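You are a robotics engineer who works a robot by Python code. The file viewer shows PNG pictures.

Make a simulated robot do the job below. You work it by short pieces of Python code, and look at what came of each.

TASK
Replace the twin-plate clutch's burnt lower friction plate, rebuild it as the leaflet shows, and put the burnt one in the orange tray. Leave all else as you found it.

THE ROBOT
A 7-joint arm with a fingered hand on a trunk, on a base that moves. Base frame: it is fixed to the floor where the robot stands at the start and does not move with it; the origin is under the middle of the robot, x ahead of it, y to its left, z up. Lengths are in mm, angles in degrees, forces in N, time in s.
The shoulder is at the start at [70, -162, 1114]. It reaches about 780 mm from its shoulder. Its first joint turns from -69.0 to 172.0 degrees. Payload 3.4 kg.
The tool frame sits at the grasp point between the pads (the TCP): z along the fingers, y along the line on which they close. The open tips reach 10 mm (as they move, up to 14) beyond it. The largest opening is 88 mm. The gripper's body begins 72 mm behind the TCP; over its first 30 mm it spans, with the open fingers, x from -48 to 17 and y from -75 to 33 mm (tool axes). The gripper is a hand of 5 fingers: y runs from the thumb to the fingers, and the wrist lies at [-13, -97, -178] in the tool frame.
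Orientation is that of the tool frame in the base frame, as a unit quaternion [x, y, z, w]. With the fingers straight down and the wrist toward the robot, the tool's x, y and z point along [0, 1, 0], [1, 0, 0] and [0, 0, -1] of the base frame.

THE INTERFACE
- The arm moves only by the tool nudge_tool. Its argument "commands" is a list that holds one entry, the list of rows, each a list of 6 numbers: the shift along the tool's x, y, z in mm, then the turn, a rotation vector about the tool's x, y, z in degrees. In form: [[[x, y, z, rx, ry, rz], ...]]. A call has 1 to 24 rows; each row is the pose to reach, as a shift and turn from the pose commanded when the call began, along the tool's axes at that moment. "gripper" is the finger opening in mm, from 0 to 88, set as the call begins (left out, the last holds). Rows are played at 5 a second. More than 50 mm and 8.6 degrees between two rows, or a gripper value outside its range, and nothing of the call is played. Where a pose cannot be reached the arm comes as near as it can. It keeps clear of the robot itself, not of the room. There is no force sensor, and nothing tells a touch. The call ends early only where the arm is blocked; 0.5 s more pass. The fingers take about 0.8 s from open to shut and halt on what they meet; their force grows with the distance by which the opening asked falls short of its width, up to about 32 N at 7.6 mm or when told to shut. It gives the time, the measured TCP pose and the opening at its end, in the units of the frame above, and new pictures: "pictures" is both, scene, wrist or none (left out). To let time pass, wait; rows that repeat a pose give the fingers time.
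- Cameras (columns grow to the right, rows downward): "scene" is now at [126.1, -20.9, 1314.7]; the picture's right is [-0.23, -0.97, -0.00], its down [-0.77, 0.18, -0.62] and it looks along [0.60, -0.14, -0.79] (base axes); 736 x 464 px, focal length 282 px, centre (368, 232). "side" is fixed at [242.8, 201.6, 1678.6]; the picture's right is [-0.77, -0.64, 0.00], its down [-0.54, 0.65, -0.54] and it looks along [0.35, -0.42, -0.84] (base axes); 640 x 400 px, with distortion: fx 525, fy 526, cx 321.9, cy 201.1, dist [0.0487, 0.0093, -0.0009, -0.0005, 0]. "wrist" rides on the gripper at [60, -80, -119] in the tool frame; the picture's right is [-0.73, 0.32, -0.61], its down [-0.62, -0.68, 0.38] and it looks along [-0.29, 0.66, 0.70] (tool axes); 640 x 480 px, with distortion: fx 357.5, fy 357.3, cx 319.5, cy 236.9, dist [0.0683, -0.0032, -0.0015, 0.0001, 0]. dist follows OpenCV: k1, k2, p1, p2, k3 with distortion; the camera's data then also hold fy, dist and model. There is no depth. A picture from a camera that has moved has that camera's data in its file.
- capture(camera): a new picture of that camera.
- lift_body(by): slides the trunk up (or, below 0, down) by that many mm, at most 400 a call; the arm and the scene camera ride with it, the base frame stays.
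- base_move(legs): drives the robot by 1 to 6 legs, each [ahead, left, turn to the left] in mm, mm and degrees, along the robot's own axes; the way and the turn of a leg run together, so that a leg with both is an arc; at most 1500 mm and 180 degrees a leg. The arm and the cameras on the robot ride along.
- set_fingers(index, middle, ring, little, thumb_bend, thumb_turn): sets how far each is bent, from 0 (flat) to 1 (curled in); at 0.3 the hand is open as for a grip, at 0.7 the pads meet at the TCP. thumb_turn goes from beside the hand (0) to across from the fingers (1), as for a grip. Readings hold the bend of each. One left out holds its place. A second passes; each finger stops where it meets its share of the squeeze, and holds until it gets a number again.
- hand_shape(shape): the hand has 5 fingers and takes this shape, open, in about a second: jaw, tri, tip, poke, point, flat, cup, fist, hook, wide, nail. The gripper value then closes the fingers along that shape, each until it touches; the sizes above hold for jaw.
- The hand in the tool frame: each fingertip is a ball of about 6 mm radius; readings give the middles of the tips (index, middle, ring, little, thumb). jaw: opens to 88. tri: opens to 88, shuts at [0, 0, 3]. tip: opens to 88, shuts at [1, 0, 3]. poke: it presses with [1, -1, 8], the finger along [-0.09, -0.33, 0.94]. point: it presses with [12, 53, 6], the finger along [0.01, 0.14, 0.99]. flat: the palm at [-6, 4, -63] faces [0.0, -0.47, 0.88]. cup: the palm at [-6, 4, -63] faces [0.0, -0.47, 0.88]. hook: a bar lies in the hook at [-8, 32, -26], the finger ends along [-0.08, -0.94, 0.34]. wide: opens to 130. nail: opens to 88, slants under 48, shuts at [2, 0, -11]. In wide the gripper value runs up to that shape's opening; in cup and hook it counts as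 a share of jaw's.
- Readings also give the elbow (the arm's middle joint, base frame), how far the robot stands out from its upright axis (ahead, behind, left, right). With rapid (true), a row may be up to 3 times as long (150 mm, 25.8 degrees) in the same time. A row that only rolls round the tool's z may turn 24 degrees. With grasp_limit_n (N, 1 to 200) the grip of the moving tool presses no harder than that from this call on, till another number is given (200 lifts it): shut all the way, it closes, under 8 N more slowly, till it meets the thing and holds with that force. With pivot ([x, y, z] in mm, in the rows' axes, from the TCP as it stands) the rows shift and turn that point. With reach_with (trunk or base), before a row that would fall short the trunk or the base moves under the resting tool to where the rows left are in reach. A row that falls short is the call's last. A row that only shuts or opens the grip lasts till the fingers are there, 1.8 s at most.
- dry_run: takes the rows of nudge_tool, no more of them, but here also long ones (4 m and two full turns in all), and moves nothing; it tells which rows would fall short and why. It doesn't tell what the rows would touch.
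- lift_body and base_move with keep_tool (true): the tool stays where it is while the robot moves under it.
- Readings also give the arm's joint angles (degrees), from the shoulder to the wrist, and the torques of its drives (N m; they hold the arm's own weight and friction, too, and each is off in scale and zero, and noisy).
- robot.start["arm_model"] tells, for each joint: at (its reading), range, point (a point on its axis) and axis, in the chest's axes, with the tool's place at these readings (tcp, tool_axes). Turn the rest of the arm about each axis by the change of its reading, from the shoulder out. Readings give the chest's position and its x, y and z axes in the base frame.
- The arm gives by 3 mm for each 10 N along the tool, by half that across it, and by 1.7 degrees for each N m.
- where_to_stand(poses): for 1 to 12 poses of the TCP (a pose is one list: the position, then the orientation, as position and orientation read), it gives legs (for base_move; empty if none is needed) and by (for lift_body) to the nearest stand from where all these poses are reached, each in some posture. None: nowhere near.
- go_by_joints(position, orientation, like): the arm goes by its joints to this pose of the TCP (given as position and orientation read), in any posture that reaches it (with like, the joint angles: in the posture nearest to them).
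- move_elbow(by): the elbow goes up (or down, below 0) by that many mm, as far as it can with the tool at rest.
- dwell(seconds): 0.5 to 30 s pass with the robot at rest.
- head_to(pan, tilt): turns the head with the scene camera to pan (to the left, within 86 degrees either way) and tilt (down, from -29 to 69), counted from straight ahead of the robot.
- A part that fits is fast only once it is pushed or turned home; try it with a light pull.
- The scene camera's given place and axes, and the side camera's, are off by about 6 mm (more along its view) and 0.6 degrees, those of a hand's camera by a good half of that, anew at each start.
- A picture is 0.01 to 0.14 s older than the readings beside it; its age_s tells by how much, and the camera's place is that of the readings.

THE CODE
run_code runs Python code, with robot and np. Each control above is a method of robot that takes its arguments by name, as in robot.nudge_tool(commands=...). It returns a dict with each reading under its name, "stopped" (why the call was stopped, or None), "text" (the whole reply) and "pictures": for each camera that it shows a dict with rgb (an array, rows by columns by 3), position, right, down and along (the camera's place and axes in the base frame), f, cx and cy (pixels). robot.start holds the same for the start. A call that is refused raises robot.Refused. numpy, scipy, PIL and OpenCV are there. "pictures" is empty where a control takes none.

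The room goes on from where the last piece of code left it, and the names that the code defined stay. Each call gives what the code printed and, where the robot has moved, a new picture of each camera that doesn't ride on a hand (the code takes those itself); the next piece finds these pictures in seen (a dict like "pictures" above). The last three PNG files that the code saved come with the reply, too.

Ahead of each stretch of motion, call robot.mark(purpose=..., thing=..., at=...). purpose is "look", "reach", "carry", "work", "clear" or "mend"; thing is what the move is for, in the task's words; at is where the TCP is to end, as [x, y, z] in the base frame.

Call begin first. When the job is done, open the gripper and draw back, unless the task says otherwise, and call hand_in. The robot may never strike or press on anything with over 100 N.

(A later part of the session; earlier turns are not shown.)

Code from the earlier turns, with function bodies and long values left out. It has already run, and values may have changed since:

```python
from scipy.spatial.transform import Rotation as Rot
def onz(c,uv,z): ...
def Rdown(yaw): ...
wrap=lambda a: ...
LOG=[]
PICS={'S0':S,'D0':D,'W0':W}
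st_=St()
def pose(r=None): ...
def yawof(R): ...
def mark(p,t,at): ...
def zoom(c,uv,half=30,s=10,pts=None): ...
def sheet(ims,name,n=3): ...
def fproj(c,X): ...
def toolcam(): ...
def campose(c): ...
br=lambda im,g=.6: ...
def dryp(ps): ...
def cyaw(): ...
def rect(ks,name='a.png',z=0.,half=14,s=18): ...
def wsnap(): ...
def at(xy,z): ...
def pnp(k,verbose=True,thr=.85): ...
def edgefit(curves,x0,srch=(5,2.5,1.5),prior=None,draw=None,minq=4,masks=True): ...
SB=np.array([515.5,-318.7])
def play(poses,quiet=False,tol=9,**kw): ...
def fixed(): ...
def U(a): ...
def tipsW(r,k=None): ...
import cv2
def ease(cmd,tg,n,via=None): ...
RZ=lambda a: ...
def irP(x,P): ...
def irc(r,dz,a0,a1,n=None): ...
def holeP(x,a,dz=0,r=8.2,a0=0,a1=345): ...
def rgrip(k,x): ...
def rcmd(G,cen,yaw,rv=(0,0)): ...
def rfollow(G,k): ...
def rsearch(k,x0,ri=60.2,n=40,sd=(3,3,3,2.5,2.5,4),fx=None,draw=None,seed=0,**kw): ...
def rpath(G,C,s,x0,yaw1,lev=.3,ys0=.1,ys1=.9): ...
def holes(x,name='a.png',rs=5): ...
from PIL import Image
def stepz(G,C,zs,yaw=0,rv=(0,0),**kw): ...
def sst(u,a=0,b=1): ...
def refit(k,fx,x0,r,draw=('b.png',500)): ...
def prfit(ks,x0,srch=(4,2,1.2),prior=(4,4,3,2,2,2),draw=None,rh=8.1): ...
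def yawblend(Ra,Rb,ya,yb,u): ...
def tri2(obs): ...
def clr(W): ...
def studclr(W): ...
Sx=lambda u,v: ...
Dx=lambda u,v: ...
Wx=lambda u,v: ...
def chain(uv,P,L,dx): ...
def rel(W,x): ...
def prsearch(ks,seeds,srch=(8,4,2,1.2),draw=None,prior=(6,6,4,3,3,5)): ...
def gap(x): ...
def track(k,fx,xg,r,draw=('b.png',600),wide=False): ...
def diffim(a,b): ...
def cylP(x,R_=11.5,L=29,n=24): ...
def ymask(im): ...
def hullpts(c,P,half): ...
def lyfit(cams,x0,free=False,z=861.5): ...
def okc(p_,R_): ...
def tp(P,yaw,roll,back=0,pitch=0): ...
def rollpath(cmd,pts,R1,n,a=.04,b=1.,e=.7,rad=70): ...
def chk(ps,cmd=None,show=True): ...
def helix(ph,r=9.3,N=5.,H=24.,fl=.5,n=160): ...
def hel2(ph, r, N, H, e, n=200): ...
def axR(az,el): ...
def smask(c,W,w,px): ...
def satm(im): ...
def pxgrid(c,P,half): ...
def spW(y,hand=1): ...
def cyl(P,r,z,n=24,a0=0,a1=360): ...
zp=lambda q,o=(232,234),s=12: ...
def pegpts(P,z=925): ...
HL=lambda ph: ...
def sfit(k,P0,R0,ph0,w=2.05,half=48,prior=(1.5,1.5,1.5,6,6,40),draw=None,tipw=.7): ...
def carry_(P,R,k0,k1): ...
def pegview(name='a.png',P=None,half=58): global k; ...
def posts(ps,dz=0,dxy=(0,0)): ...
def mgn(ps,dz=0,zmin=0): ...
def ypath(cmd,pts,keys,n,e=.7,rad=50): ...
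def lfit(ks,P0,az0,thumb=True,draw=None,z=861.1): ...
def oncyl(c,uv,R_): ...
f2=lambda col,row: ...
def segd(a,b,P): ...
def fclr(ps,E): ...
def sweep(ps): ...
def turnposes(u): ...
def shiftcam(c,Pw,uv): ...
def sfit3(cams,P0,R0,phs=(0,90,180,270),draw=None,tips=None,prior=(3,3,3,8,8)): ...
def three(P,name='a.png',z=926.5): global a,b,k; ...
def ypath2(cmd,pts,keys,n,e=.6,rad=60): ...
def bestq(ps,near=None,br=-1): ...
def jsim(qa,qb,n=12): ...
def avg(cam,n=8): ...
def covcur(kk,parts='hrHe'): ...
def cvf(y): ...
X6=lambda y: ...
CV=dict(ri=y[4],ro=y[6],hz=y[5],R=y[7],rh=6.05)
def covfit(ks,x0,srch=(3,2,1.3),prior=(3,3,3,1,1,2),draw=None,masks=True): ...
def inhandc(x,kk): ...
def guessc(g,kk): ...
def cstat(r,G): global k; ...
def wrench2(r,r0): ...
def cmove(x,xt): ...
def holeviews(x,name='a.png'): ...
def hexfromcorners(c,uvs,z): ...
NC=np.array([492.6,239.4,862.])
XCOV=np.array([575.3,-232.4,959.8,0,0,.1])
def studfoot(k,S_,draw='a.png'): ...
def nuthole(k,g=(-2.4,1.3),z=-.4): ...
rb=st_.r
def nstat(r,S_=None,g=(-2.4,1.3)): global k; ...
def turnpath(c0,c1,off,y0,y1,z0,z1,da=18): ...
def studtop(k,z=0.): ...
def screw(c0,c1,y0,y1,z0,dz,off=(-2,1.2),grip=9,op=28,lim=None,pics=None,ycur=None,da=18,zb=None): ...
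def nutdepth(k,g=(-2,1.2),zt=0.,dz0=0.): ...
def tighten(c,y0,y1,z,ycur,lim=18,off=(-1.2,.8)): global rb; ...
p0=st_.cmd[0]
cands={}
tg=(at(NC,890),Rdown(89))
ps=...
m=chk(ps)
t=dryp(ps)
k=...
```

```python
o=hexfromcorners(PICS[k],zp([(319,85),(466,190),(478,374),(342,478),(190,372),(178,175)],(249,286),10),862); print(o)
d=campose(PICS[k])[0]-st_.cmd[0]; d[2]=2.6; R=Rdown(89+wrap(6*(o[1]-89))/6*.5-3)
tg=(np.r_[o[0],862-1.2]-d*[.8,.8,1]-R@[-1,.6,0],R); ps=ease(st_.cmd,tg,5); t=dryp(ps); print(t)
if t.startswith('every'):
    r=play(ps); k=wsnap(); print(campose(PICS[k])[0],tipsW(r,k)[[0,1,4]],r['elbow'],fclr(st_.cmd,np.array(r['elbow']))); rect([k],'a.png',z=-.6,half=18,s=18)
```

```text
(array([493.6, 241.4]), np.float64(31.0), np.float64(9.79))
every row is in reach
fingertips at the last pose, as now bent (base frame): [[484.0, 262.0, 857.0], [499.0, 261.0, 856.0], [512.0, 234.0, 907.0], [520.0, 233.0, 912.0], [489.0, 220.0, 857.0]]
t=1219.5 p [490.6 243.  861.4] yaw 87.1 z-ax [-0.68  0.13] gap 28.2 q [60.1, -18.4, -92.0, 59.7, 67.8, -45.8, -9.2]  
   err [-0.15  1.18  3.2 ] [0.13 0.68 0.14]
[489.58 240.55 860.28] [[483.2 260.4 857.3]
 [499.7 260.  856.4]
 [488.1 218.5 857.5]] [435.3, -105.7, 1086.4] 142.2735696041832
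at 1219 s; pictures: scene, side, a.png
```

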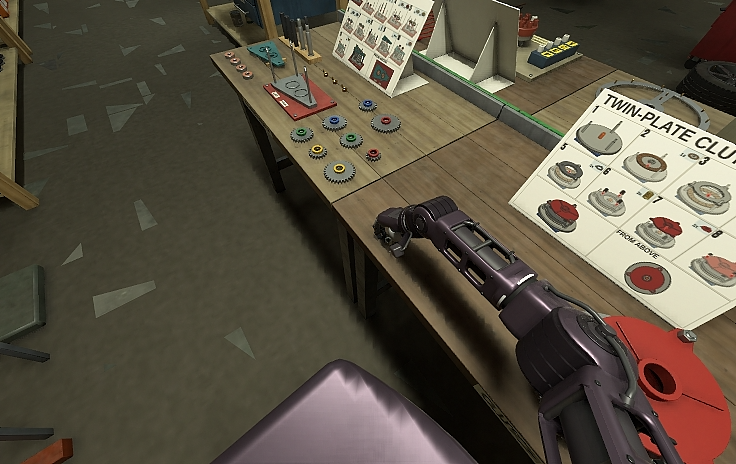

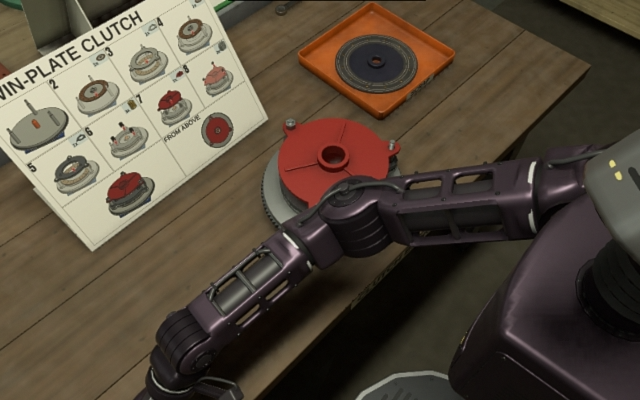

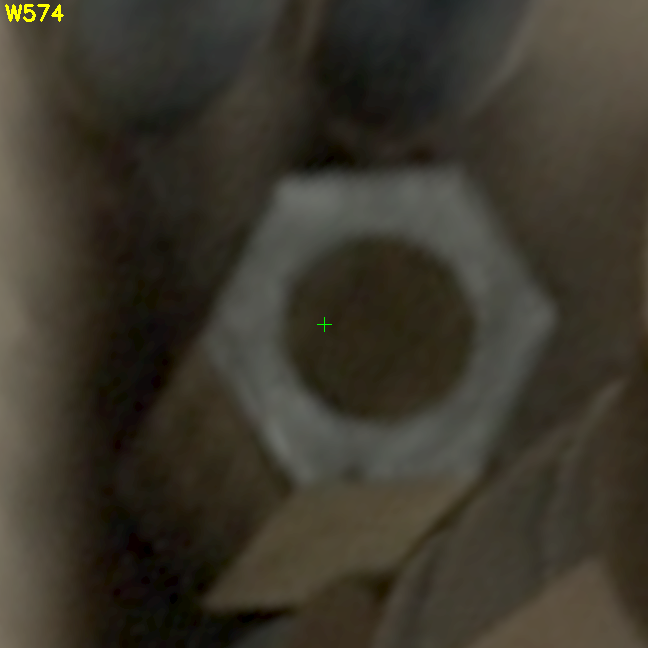

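```python
p,R=st_.cmd; tg=(p+R@[-1.6,-.5,-.3],R)
r=play([tg]*3,gripper=9,grasp_limit_n=9); k0=wsnap(); print(r['fingertips'])
p0=st_.cmd[0]; y0=cyaw(); YB=148.; tg=(at(SB,994),Rdown(YB))
ps=ypath2(st_.cmd,[p0+[2,-12,90],[570,-80,1018],[540,-270,1018],tg[0]+[3,6,18],tg[0]],[(0,y0,0),(.1,y0,0),(.3,y0+2,0),(.92,YB,0),(1,YB,0)],28,e=.7,rad=60)
print(chk(ps,show=False)); t=dryp(ps[:1]+ps[2::2]+ps[-1:]+[(at(SB,976),Rdown(YB))]+turnpath(SB,SB,np.zeros(2),YB,-32,976,975,45)); print(t)
if t.startswith('every'):
    mark('carry','nut',at(SB,977)); r=play(ps[:4]); k=wsnap(); print(r['fingertips'],nuthole(k0),nuthole(k)); rect([k0,k],'a.png',z=-.5,half=16,s=18); psB=ps
```

```text
t=1220.5 p [492.1 239.5 860.9] yaw 87.1 z-ax [-0.68  0.13] gap 12.5 q [60.1, -18.3, -91.9, 59.4, 68.1, -45.8, -9.7]  
   err [-0.23 -1.74  2.4 ] [0.13 0.68 0.14]
[[7.1, 9.0, 2.5], [-6.6, 12.8, 2.6], [-20.6, -5.6, -49.5], [-29.8, -7.2, -53.6], [1.2, -12.3, 2.0]]
[33.   5.1]
every row is in reach
fingertips at the last pose, as now bent (base frame): [[527.0, -318.0, 972.0], [523.0, -332.0, 972.0], [500.0, -334.0, 1024.0], [495.0, -341.0, 1029.0], [506.0, -312.0, 973.0]]
t=1222.0 p [495.2 226.5 924. ] yaw 87.1 z-ax [-0.68  0.25] gap 11.7 q [66.6, -13.7, -87.8, 71.9, 68.1, -53.0, -2.5]  
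   err [ 0.2  -1.23  3.09] [0.25 0.68 0.14]
[[7.1, 9.0, 2.5], [-7.4, 11.9, 3.6], [-21.4, -4.9, -54.0], [-30.6, -4.6, -59.3], [-0.2, -11.9, 1.8]] (array([-3.43,  2.06,  5.36]), '47:0.33') (array([-3.48,  1.78,  5.28]), '56:0.24')
at 1222 s; pictures: scene, side, a.png
```

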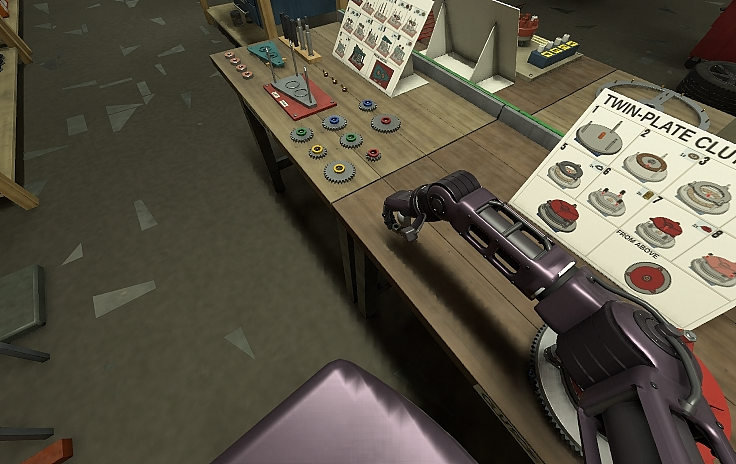

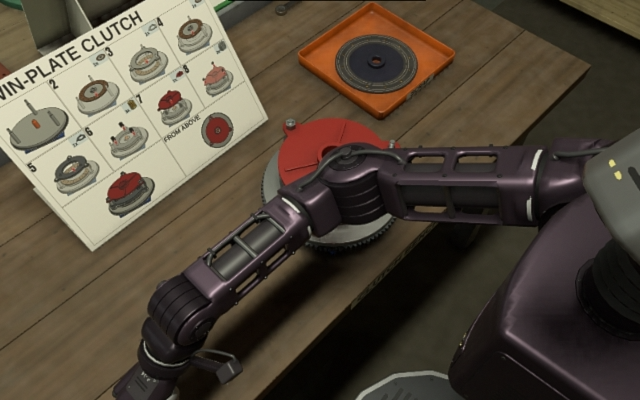

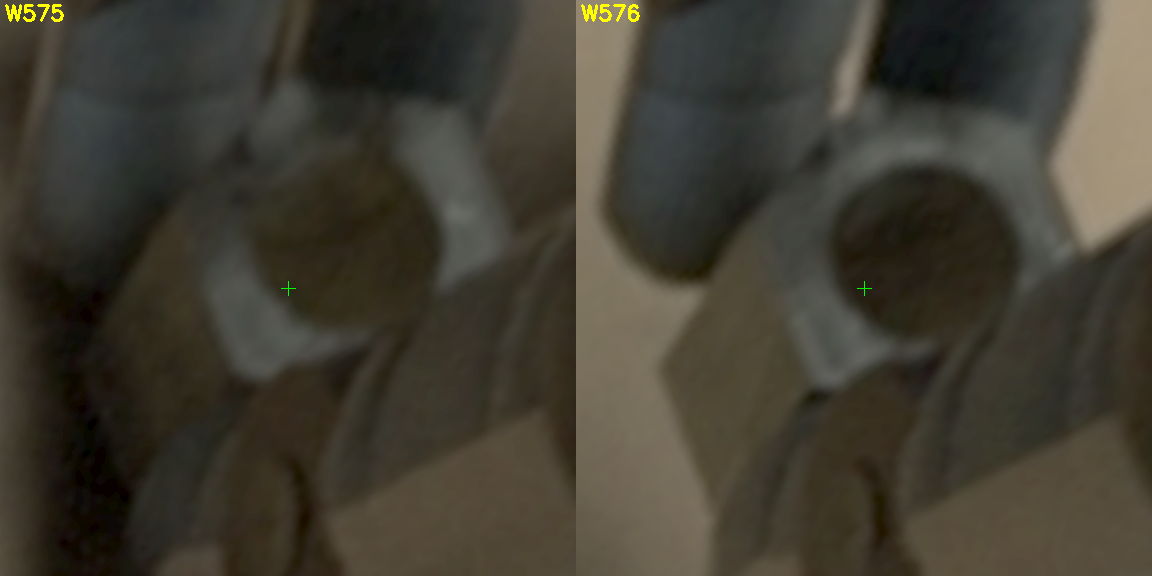

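```python
NH=np.array([-3.0,1.2,0]); ZN=-1.3; off=Rdown(YB)@NH
ps=psB[4:]; ps=[(p_-off*sst(i/(len(ps)-1))-[0,0,.8*sst(i/(len(ps)-1))],R_) for i,(p_,R_) in enumerate(ps)]
r=play(ps); k=wsnap(); print(r['fingertips'],r['elbow'],campose(PICS[k])[0])
Sx_=studfoot(k,SB); nh,info=nuthole(k,NH,ZN); print(nh,info); pc,Rcp=campose(PICS[k]); print('nut top',pc+Rcp@[nh[0],nh[1],ZN])
Image.fromarray(br(PICS[k]['rgb'],.55)).resize((1280,960),Image.BICUBIC).save('c.png')
```

```text
t=1227.8 p [ 514.7 -324.2  991.9] yaw 148.1 z-ax [-0.62  0.18] gap 11.2 q [115.5, 48.4, -142.6, 90.9, 141.6, -80.5, -130.7]  
   err [-0.23 -2.32 -1.3 ] [0.18 0.62 0.05]
[[7.2, 8.1, 3.0], [-7.7, 12.1, 3.0], [-22.2, -2.9, -55.3], [-30.6, -4.6, -59.3], [-0.2, -11.9, 1.8]] [391.6, -449.5, 1298.7] [ 514.17 -324.46  991.97]
cover [ 573.89 -229.51  959.38    0.24    0.14    0.29] 87:0.20 59:0.27 10:0.35 8:0.65 0 0 4:0.39 16:0.63
stud by cover [ 514.38 -316.01  959.38]
[-3.23  0.73  5.17] 44:0.29
nut top [ 515.27 -321.33  993.26]
at 1228 s; pictures: scene, side, a.png, c.png
```

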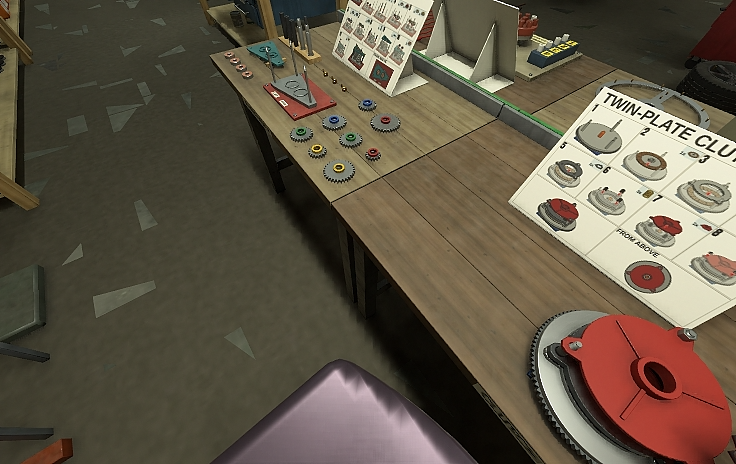

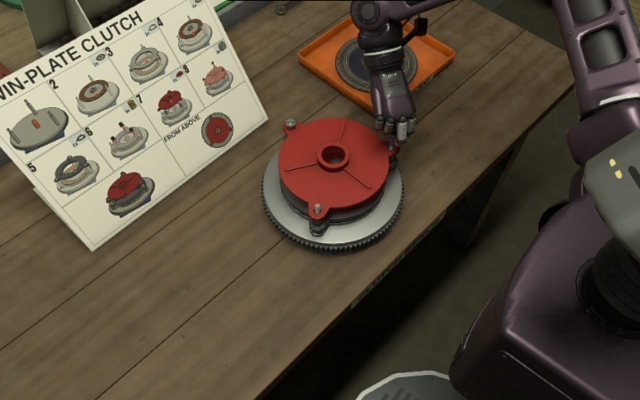

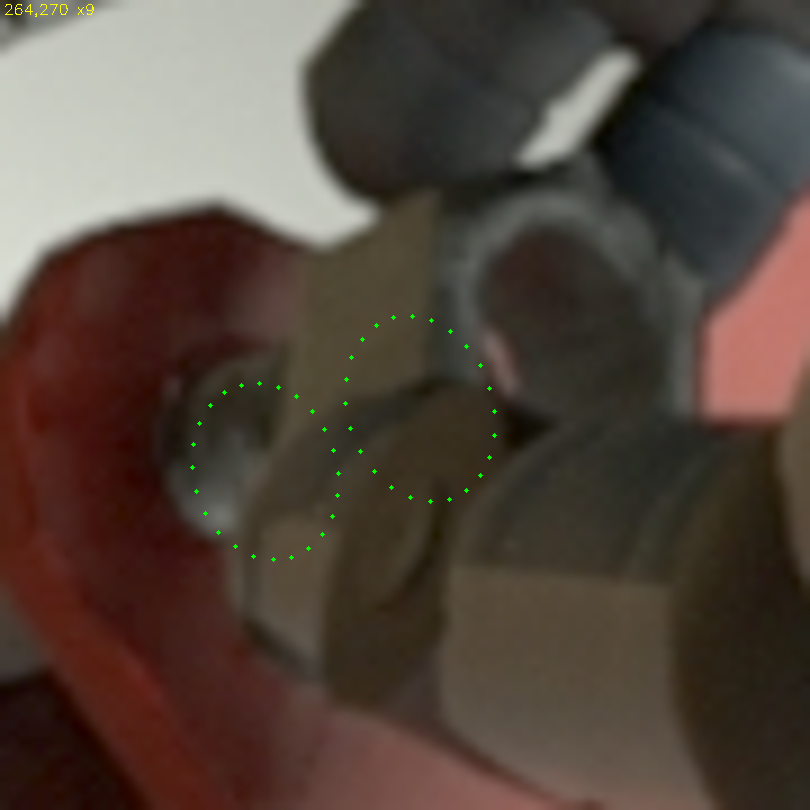

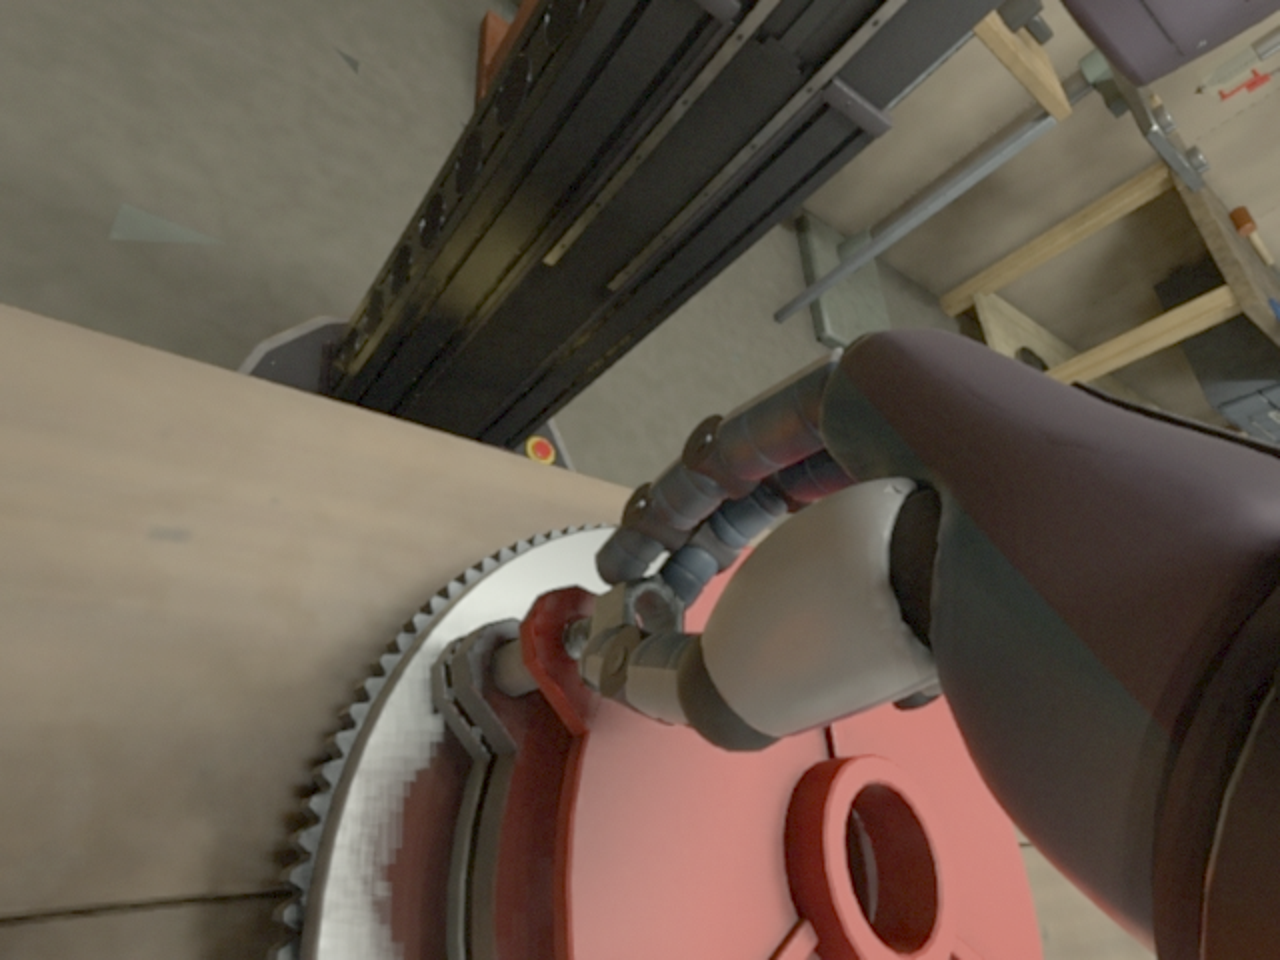

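```python
c=PICS[k]; uv=zp((243,448),(264,270),9)
for z in (958.5,959.5,960.5): print(z,onz(c,uv,z))
cur=[(k,lambda x:irP(x,irc(CV['ri'],CV['hz'],0,357))),(k,lambda x:irP(x,irc(CV['ro'],CV['hz'],150,400))),(k,lambda x:irP(x,irc(CV['R'],0,250,320))),(k,lambda x:holeP(x,235.2,r=6.05,a0=170,a1=330))]
for d0 in ([0,0,0],[-1,0,-1],[-1,1,0],[-1.5,0,0]):
    x,info=edgefit(cur,XCOV+np.r_[d0,0,0,0],srch=(4,2.5,1.3),prior=[3,3,2,.15,.15,.2],minq=2,masks=False,draw=('b.png',900)); print(np.round(x,2),info,np.round(at(SB,959.8)-XCOV[:3]+x[:3],2))
a,b=fixed(); pnp(b,False); sheet([br(zoom(PICS[b],fproj(PICS[b],at(SB,980)[None])[0],20,17,fproj(PICS[b],cyl(SB,5,975,12))),.6)],'a.png',1)
```

```text
958.5 [ 512.96 -316.87  958.5 ]
959.5 [ 513.22 -317.56  959.5 ]
960.5 [ 513.47 -318.24  960.5 ]
[ 573.87 -229.61  959.44    0.23   -0.03    0.02] 86:0.20 56:0.20 0 16:0.31 [ 514.07 -315.91  959.44]
[ 573.81 -230.56  960.07    0.16    0.05    0.18] 77:0.20 56:0.21 8:0.62 15:0.30 [ 514.01 -316.86  960.07]
[ 573.91 -229.1   959.11    0.28   -0.03   -0.17] 90:0.20 58:0.24 0 17:0.45 [ 514.11 -315.4   959.11]
[ 573.85 -229.74  959.53    0.2    -0.05    0.06] 85:0.18 57:0.24 0 16:0.28 [ 514.05 -316.04  959.53]
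at 1228 s; pictures: b.png, a.png
```

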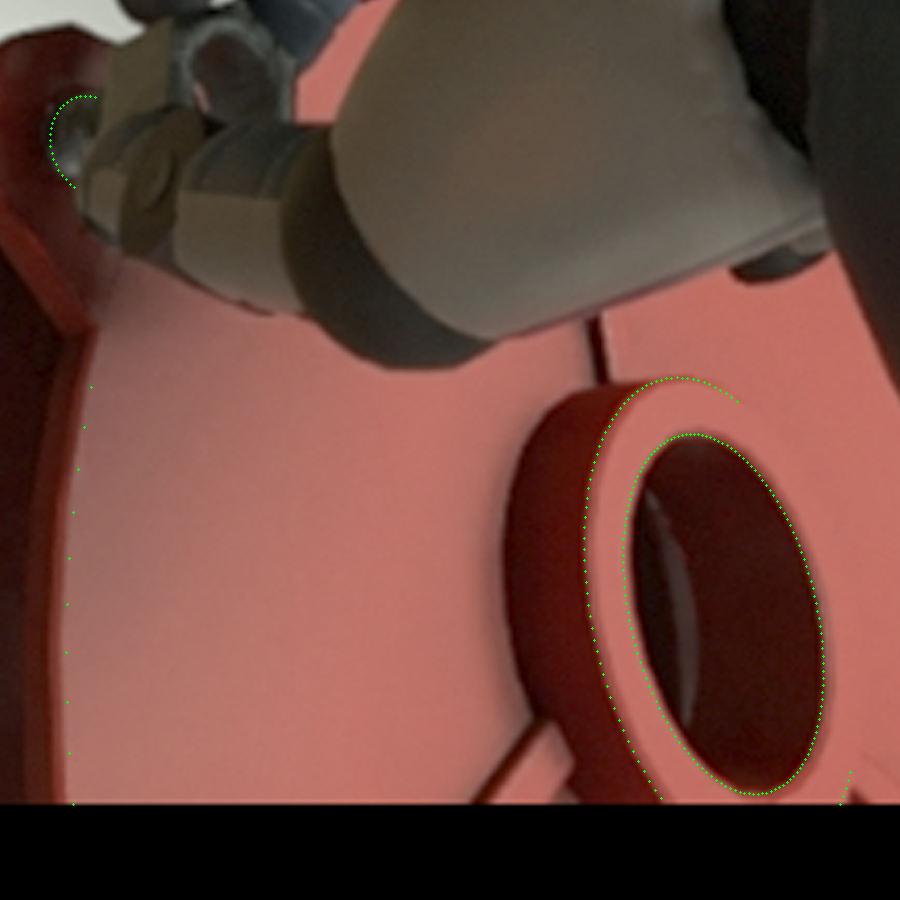

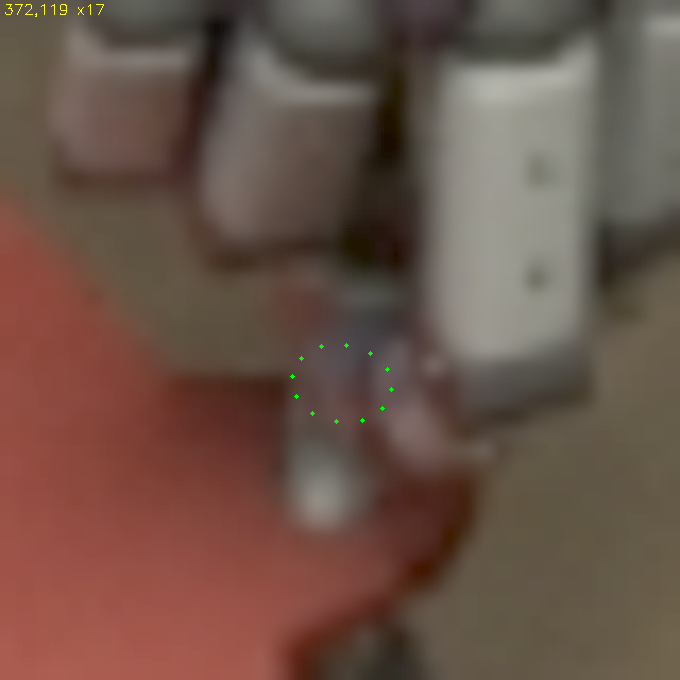

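```python
import inspect, linecache
mark('carry','second nut',(513.2,-317.9,989.2))
p,R=st_.cmd
r=play(ease(st_.cmd,(np.array([513.3,-317.9,989.2]),R),3))
k=nstat(r,g=(-3.1,.9))
Sx=studfoot(k,SB)
c=PICS[k]; pc,Rc=campose(c); print('nut ctr',pc+Rc@np.array([-3.1,.9,-1.3]))
im=br(c['rgb'],.7); cv2.imwrite('b.png',im[...,::-1])
```

```text
t=1228.8 p [ 513.1 -318.3  989.7] yaw 148.1 z-ax [-0.57  0.08] gap 11.2 q [112.6, 49.4, -138.7, 91.2, 139.3, -80.8, -128.6]  
   err [-0.2 -0.4  0.5] [0.08 0.57 0.05]
W578 TCP [ 515.  -321.5  988.9] cmd [ 513.3 -317.9  989.2] hole [-3.65  1.44  5.19] 48:0.35 gap 11.2 F [ 3.26  4.78 -4.46 -0.07  1.14  0.34]
cover [ 574.33 -230.46  960.27    0.02    0.19   -0.02] 78:0.21 58:0.30 9:0.17 11:0.31 9:0.49 0 0 14:0.42
stud by cover [ 514.35 -316.63  960.27]
nut ctr [ 514.92 -316.41  990.7 ]
at 1229 s; pictures: scene, side, a.png, b.png
```

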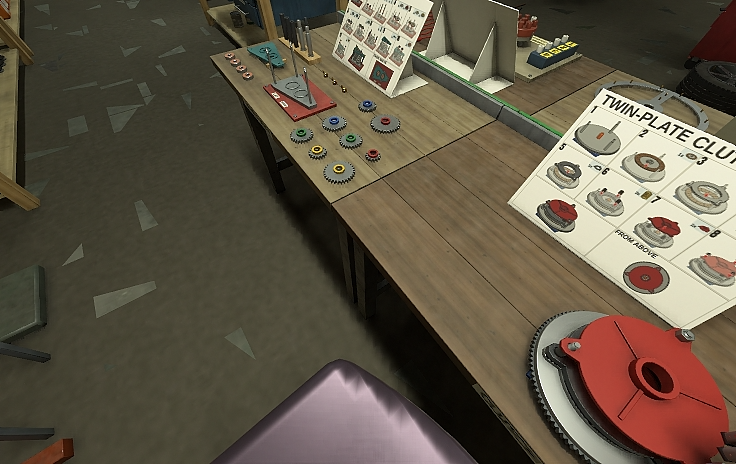

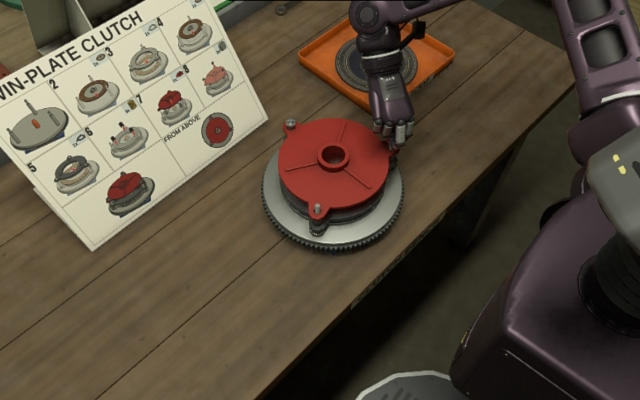

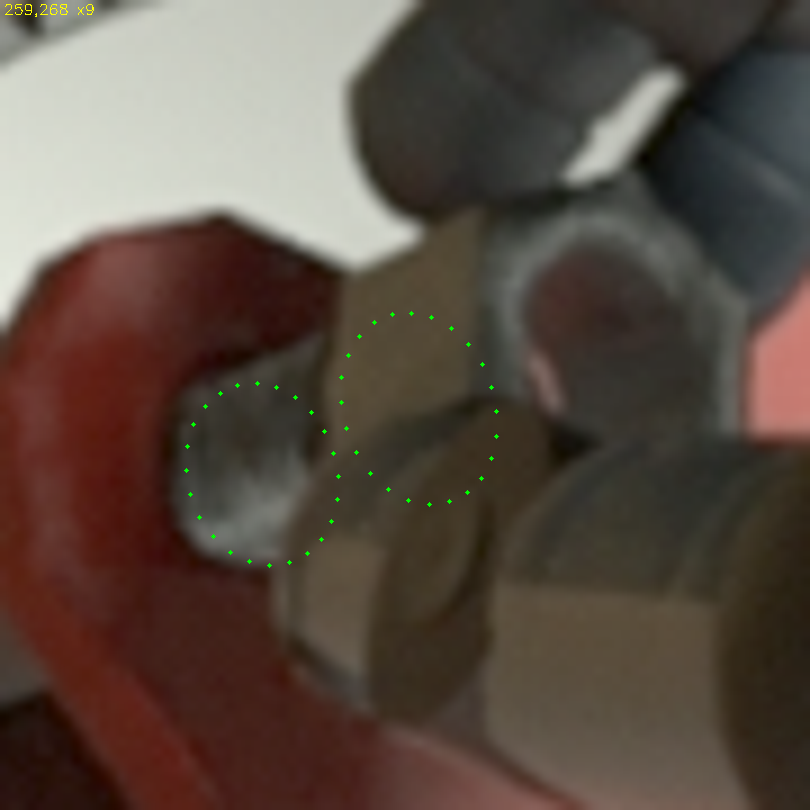

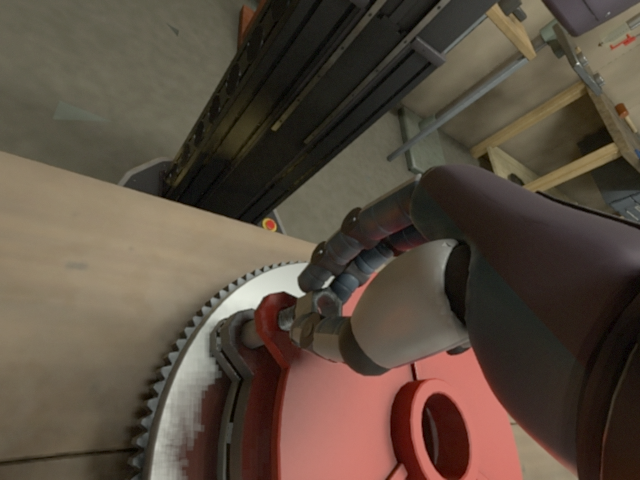

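```python
mark('carry','second nut',(512.7,-318.3,977.5))
rb=st_.r
p,R=st_.cmd; c0=np.array([512.7,-318.3])
r=play([(at(c0,z),R) for z in (987.5,985.8,984.0,982.2)])
k=nstat(r,g=(-3.6,1.4))
Sx=studfoot(k,SB)
c=PICS[k]; pc,Rc=campose(c); print('nut ctr',pc+Rc@np.array([-3.1,.9,-1.3]))
```

```text
t=1230.0 p [ 513.2 -319.3  983.8] yaw 148.1 z-ax [-0.47  0.13] gap 12.5 q [111.7, 49.5, -138.5, 91.0, 138.9, -80.2, -128.9]  
   err [ 0.5 -1.   1.6] [0.13 0.47 0.05]
Traceback (most recent call last):
  File "code695", line 4, in nstat
    k=wsnap(); nh,info=nuthole(k,g); pc,Rcp=campose(PICS[k])
  File "code35", line 6, in wsnap
    NW[0]+=1; k='W%d'%NW[0]; snap(k); return k
                             ~~~~^^^
  File "code18", line 8, in snap
    r=robot.capture(camera=cam); c=r['pictures'][cam]; c['tp'],c['tR']=pose(); c['tips']=np.array(st_.r['fingertips']); c['cmd']=st_.cmd; PICS[name]=c; applycal(); return c
                                                                                                                                                        ~~~~~~~~^^
  File "code12", line 14, in applycal
    if 'raw' not in c: c['raw']=(np.array(c['position'],float),Rc(c))
                                                               ~~^^^
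TypeError: 'numpy.ndarray' object is not callable
at 1230 s; pictures: scene, side
```

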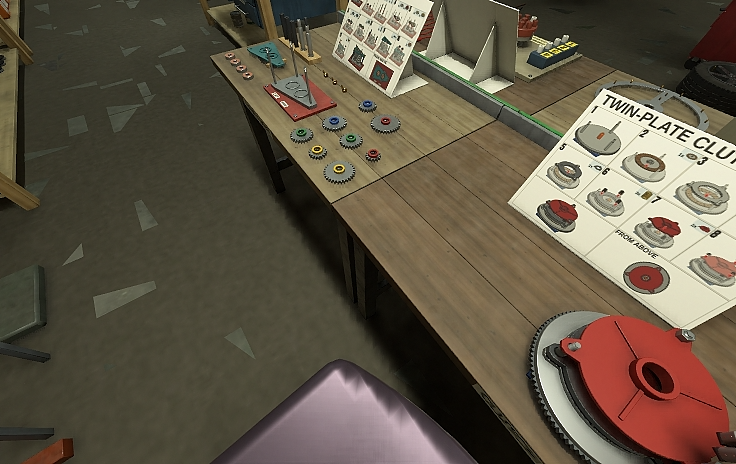

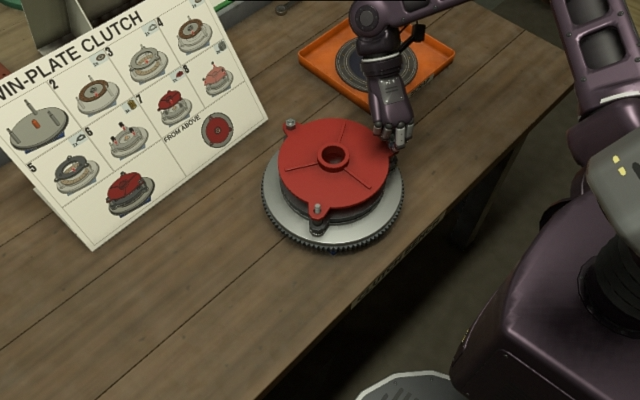

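```python
L=linecache.getlines('code2'); i=[j for j,l in enumerate(L) if l.startswith('def Rc(')][0]; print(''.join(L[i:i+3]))
j=i+1
while L[j].startswith(' '): j+=1
exec(''.join(L[i:j]))
r=st_.r
k=nstat(r,g=(-3.6,1.4))
Sx=studfoot(k,SB)
c=PICS[k]; pc_,Rp_=campose(c); print('nut ctr',pc_+Rp_@np.array([-3.1,.9,-1.3]))
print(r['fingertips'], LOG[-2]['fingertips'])
sheet([zoom(dict(PICS[q],rgb=br(PICS[q]['rgb'],.6)),(308,310),50,8) for q in ('W578',k)],'b.png',2)
```

```text
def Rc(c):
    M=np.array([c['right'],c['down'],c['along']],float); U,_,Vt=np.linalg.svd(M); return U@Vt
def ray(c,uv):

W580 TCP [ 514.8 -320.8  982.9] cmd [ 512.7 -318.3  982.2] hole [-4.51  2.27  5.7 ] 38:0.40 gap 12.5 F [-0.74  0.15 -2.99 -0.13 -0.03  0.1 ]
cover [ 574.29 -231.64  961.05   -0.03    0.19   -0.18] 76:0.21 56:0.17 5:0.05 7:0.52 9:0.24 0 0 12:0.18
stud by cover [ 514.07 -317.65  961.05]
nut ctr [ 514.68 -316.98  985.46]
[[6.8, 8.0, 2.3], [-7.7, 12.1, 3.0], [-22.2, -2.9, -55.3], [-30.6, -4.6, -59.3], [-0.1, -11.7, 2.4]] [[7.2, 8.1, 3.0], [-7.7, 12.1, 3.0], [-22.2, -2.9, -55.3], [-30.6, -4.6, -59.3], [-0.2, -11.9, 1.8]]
at 1230 s; pictures: a.png, b.png
```

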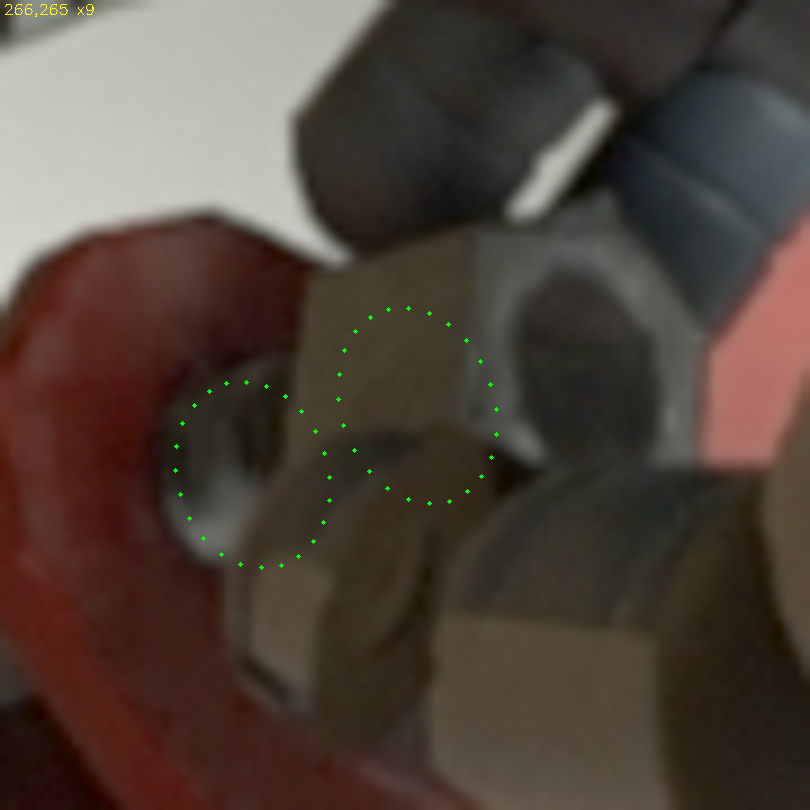

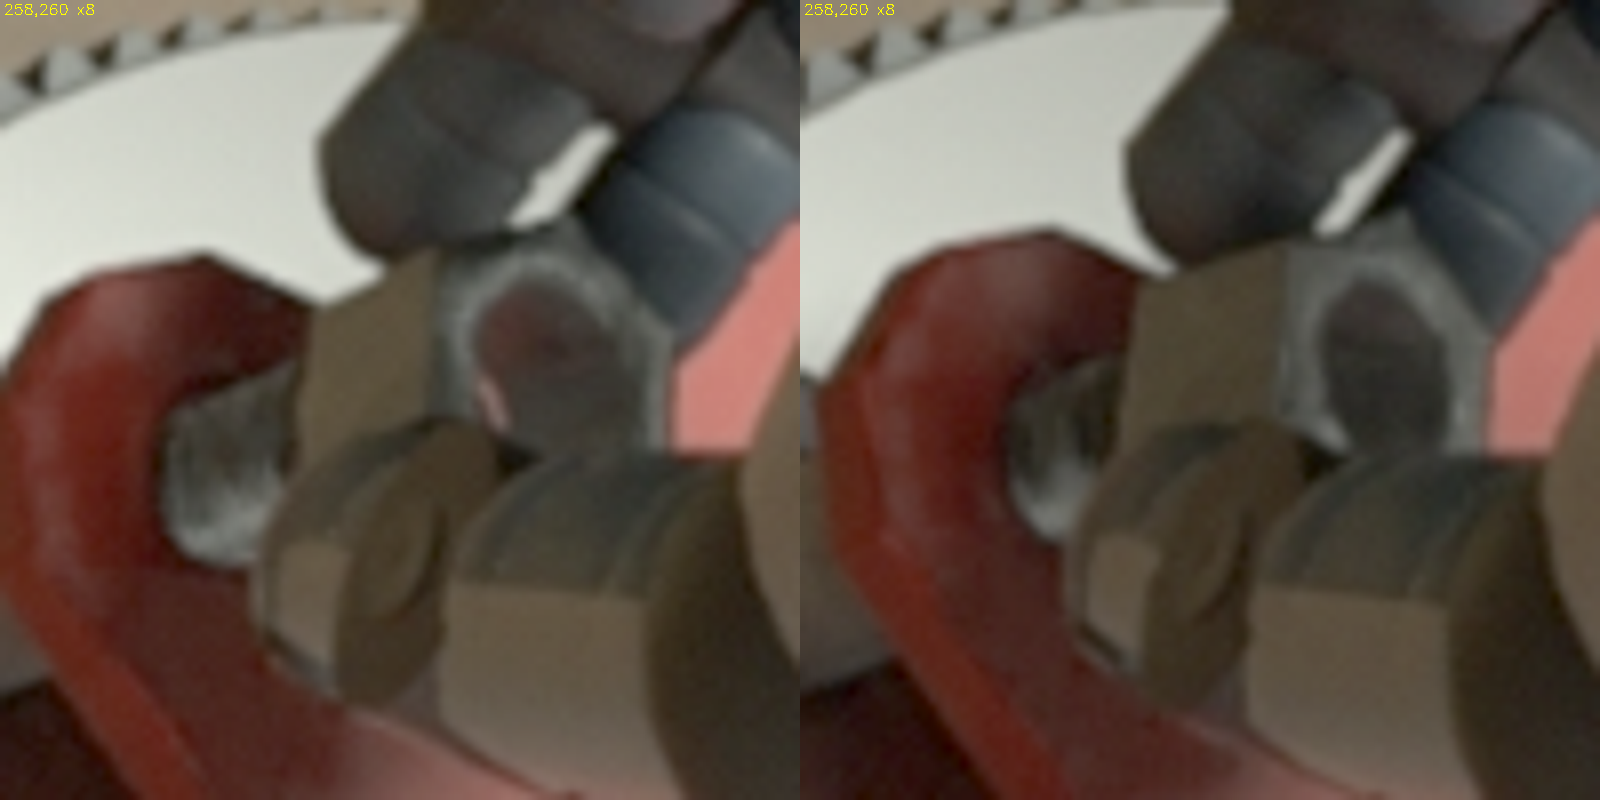

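```python
from scipy.optimize import least_squares
sheet([zoom(dict(PICS[q],rgb=br(PICS[q]['rgb'],.5)),(318,305),34,12) for q in ('W578',k)],'b.png',2)
```

```text
at 1230 s; pictures: b.png
```

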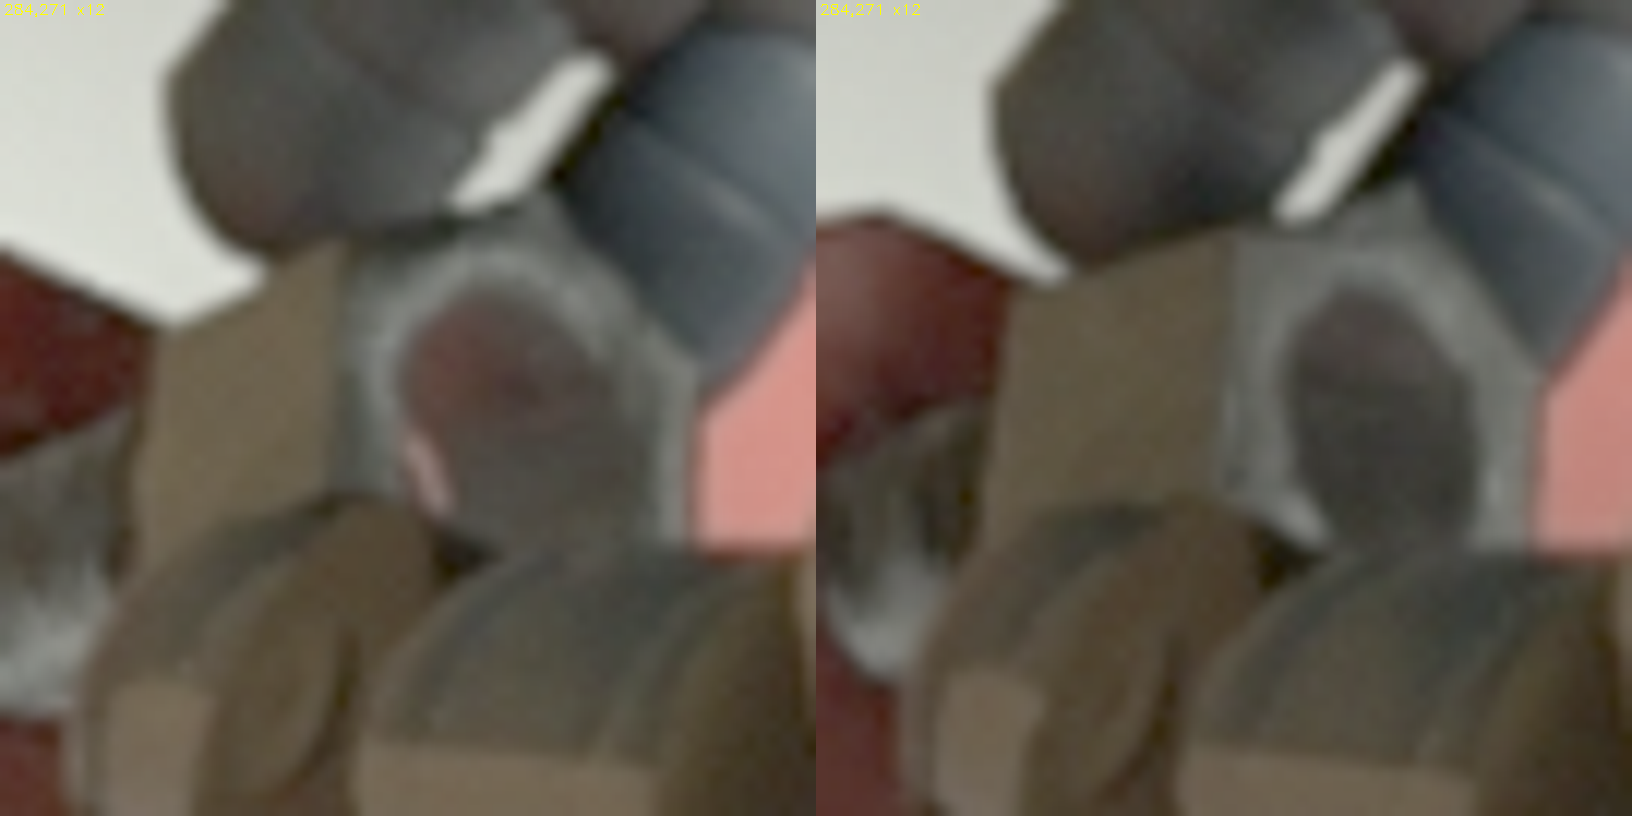

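```python
def nutpts(x,H):
    Rn=Rot.from_rotvec(np.radians([x[3],x[4],0])).as_matrix()@RZ(x[5])
    top=np.array([[9.75*np.cos(np.radians(60*i)),9.75*np.sin(np.radians(60*i)),0] for i in range(6)])
    return x[:3]+top@Rn.T, x[:3]+(top+[0,0,H])@Rn.T, Rn
tc=dict(toolcam())
T,B_,_=nutpts(np.array([-3.1,.9,-1.3,0,0,0]),12); print(np.round((fproj(tc,T)+.5-(284,271))*12),np.round((fproj(tc,B_)+.5-(284,271))*12))
def pl(p,a,b): d=(b-a)/np.linalg.norm(b-a); return d[0]*(p-a)[1]-d[1]*(p-a)[0]
def nut6(obs,H=None,o=(284,271),zc=None):
    O={q:zp(v,o,12) for q,v in obs.items()}
    def res(x):
        T,B_,_=nutpts(x,x[6] if H is None else H); t=fproj(tc,T); b=fproj(tc,B_)
        r=[*(t[0]-O['c1']),*(t[1]-O['c2']),*(t[2]-O['c3']),*(b[0]-O['b1']),pl(O['c0'],t[0],t[5]),pl(O['e'],t[2],t[3]),pl(O['be'],b[0],b[5]),(x[6]-12)*.05]
        if zc is not None: r.append((x[2]-zc)*.3)
        return np.array(r)
    s=least_squares(res,[-3.1,.9,-1.3,0,0,0,12.]); return s.x,np.round(s.fun,2)
o1=dict(c1=(345,238),c0=(326,490),c2=(545,190),c3=(700,372),e=(692,545),b1=(158,335),be=(133,540))
o2=dict(c1=(420,228),c0=(398,490),c2=(592,182),c3=(726,380),e=(714,545),b1=(196,290),be=(169,540))
```

```text
[[317. 266.]
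 [489. 165.]
 [673. 315.]
 [699. 571.]
 [535. 692.]
 [335. 537.]] [[130. 351.]
 [302. 252.]
 [480. 393.]
 [500. 638.]
 [335. 756.]
 [142. 610.]]
at 1230 s; pictures: none, as the robot has not moved
```

```python
for o_,q in((o1,'W578'),(o2,k)):
    x,f=nut6(o_,zc=-1.5); T,B_,Rn=nutpts(x,x[6]); pc_,Rp_=campose(PICS[q])
    print(q,np.round(x,1),f); print('  top',np.round(pc_+Rp_@T.mean(0),1),'bottom',np.round(pc_+Rp_@B_.mean(0),1),'axis(down) world',np.round(Rp_@Rn[:,2],3),'bottom tool',np.round(B_.mean(0),1))
```

```text
W578 [-4.   1.2 -0.8  0.7 -0.8 11.8 12.5] [ 0.29  0.04 -0.58 -0.08  0.23  0.19 -0.05 -0.17 -0.11  0.27 -0.04  0.03  0.22]
  top [ 515.1 -315.5  990.2] bottom [ 515.2 -315.4  977.7] axis(down) world [ 0.01  0.01 -1.  ] bottom tool [-4.1  1.  11.7]
W580 [-5.1  1.7 -2.   1.6  8.9 11.3 11.8] [ 0.29 -0.02 -0.26  0.17 -0.04 -0.2   0.25  0.1  -0.12  0.1  -0.23 -0.01 -0.14]
  top [ 515.1 -314.8  986.1] bottom [ 514.2 -316.5  974.4] axis(down) world [-0.07 -0.14 -0.99] bottom tool [-3.3  1.4  9.7]
at 1230 s; pictures: none, as the robot has not moved
```

```python
p,R=st_.cmd; c0=np.array([511.5,-320.9])
r=play([(at((c0+p[:2])/2,982.5),R),(at(c0,982.3),R)])
k=nstat(r,g=(-4,1.4))
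Sx=studfoot(k,SB)
sheet([zoom(dict(PICS[q],rgb=br(PICS[q]['rgb'],.5)),(318,305),34,12) for q in ('W580',k)],'b.png',2)
```

```text
t=1230.8 p [ 512.9 -321.5  982.1] yaw 148.1 z-ax [-0.62  0.18] gap 10.8 q [111.5, 49.8, -138.6, 91.0, 138.6, -80.2, -129.1]  
   err [ 1.4 -0.6 -0.2] [0.18 0.62 0.05]
W581 TCP [ 513.6 -322.9  980. ] cmd [ 511.5 -320.9  982.3] hole [-4.4   2.27  5.09] 43:0.36 gap 10.8 F [ 0.05 -0.25  0.06 -0.03  0.16  0.09]
cover [ 574.64 -232.12  961.35   -0.01    0.06   -0.01] 75:0.24 54:0.32 6:0.14 8:0.28 9:0.23 0 1:1.03 11:0.53
stud by cover [ 514.67 -318.3   961.35]
at 1231 s; pictures: scene, side, a.png, b.png
```

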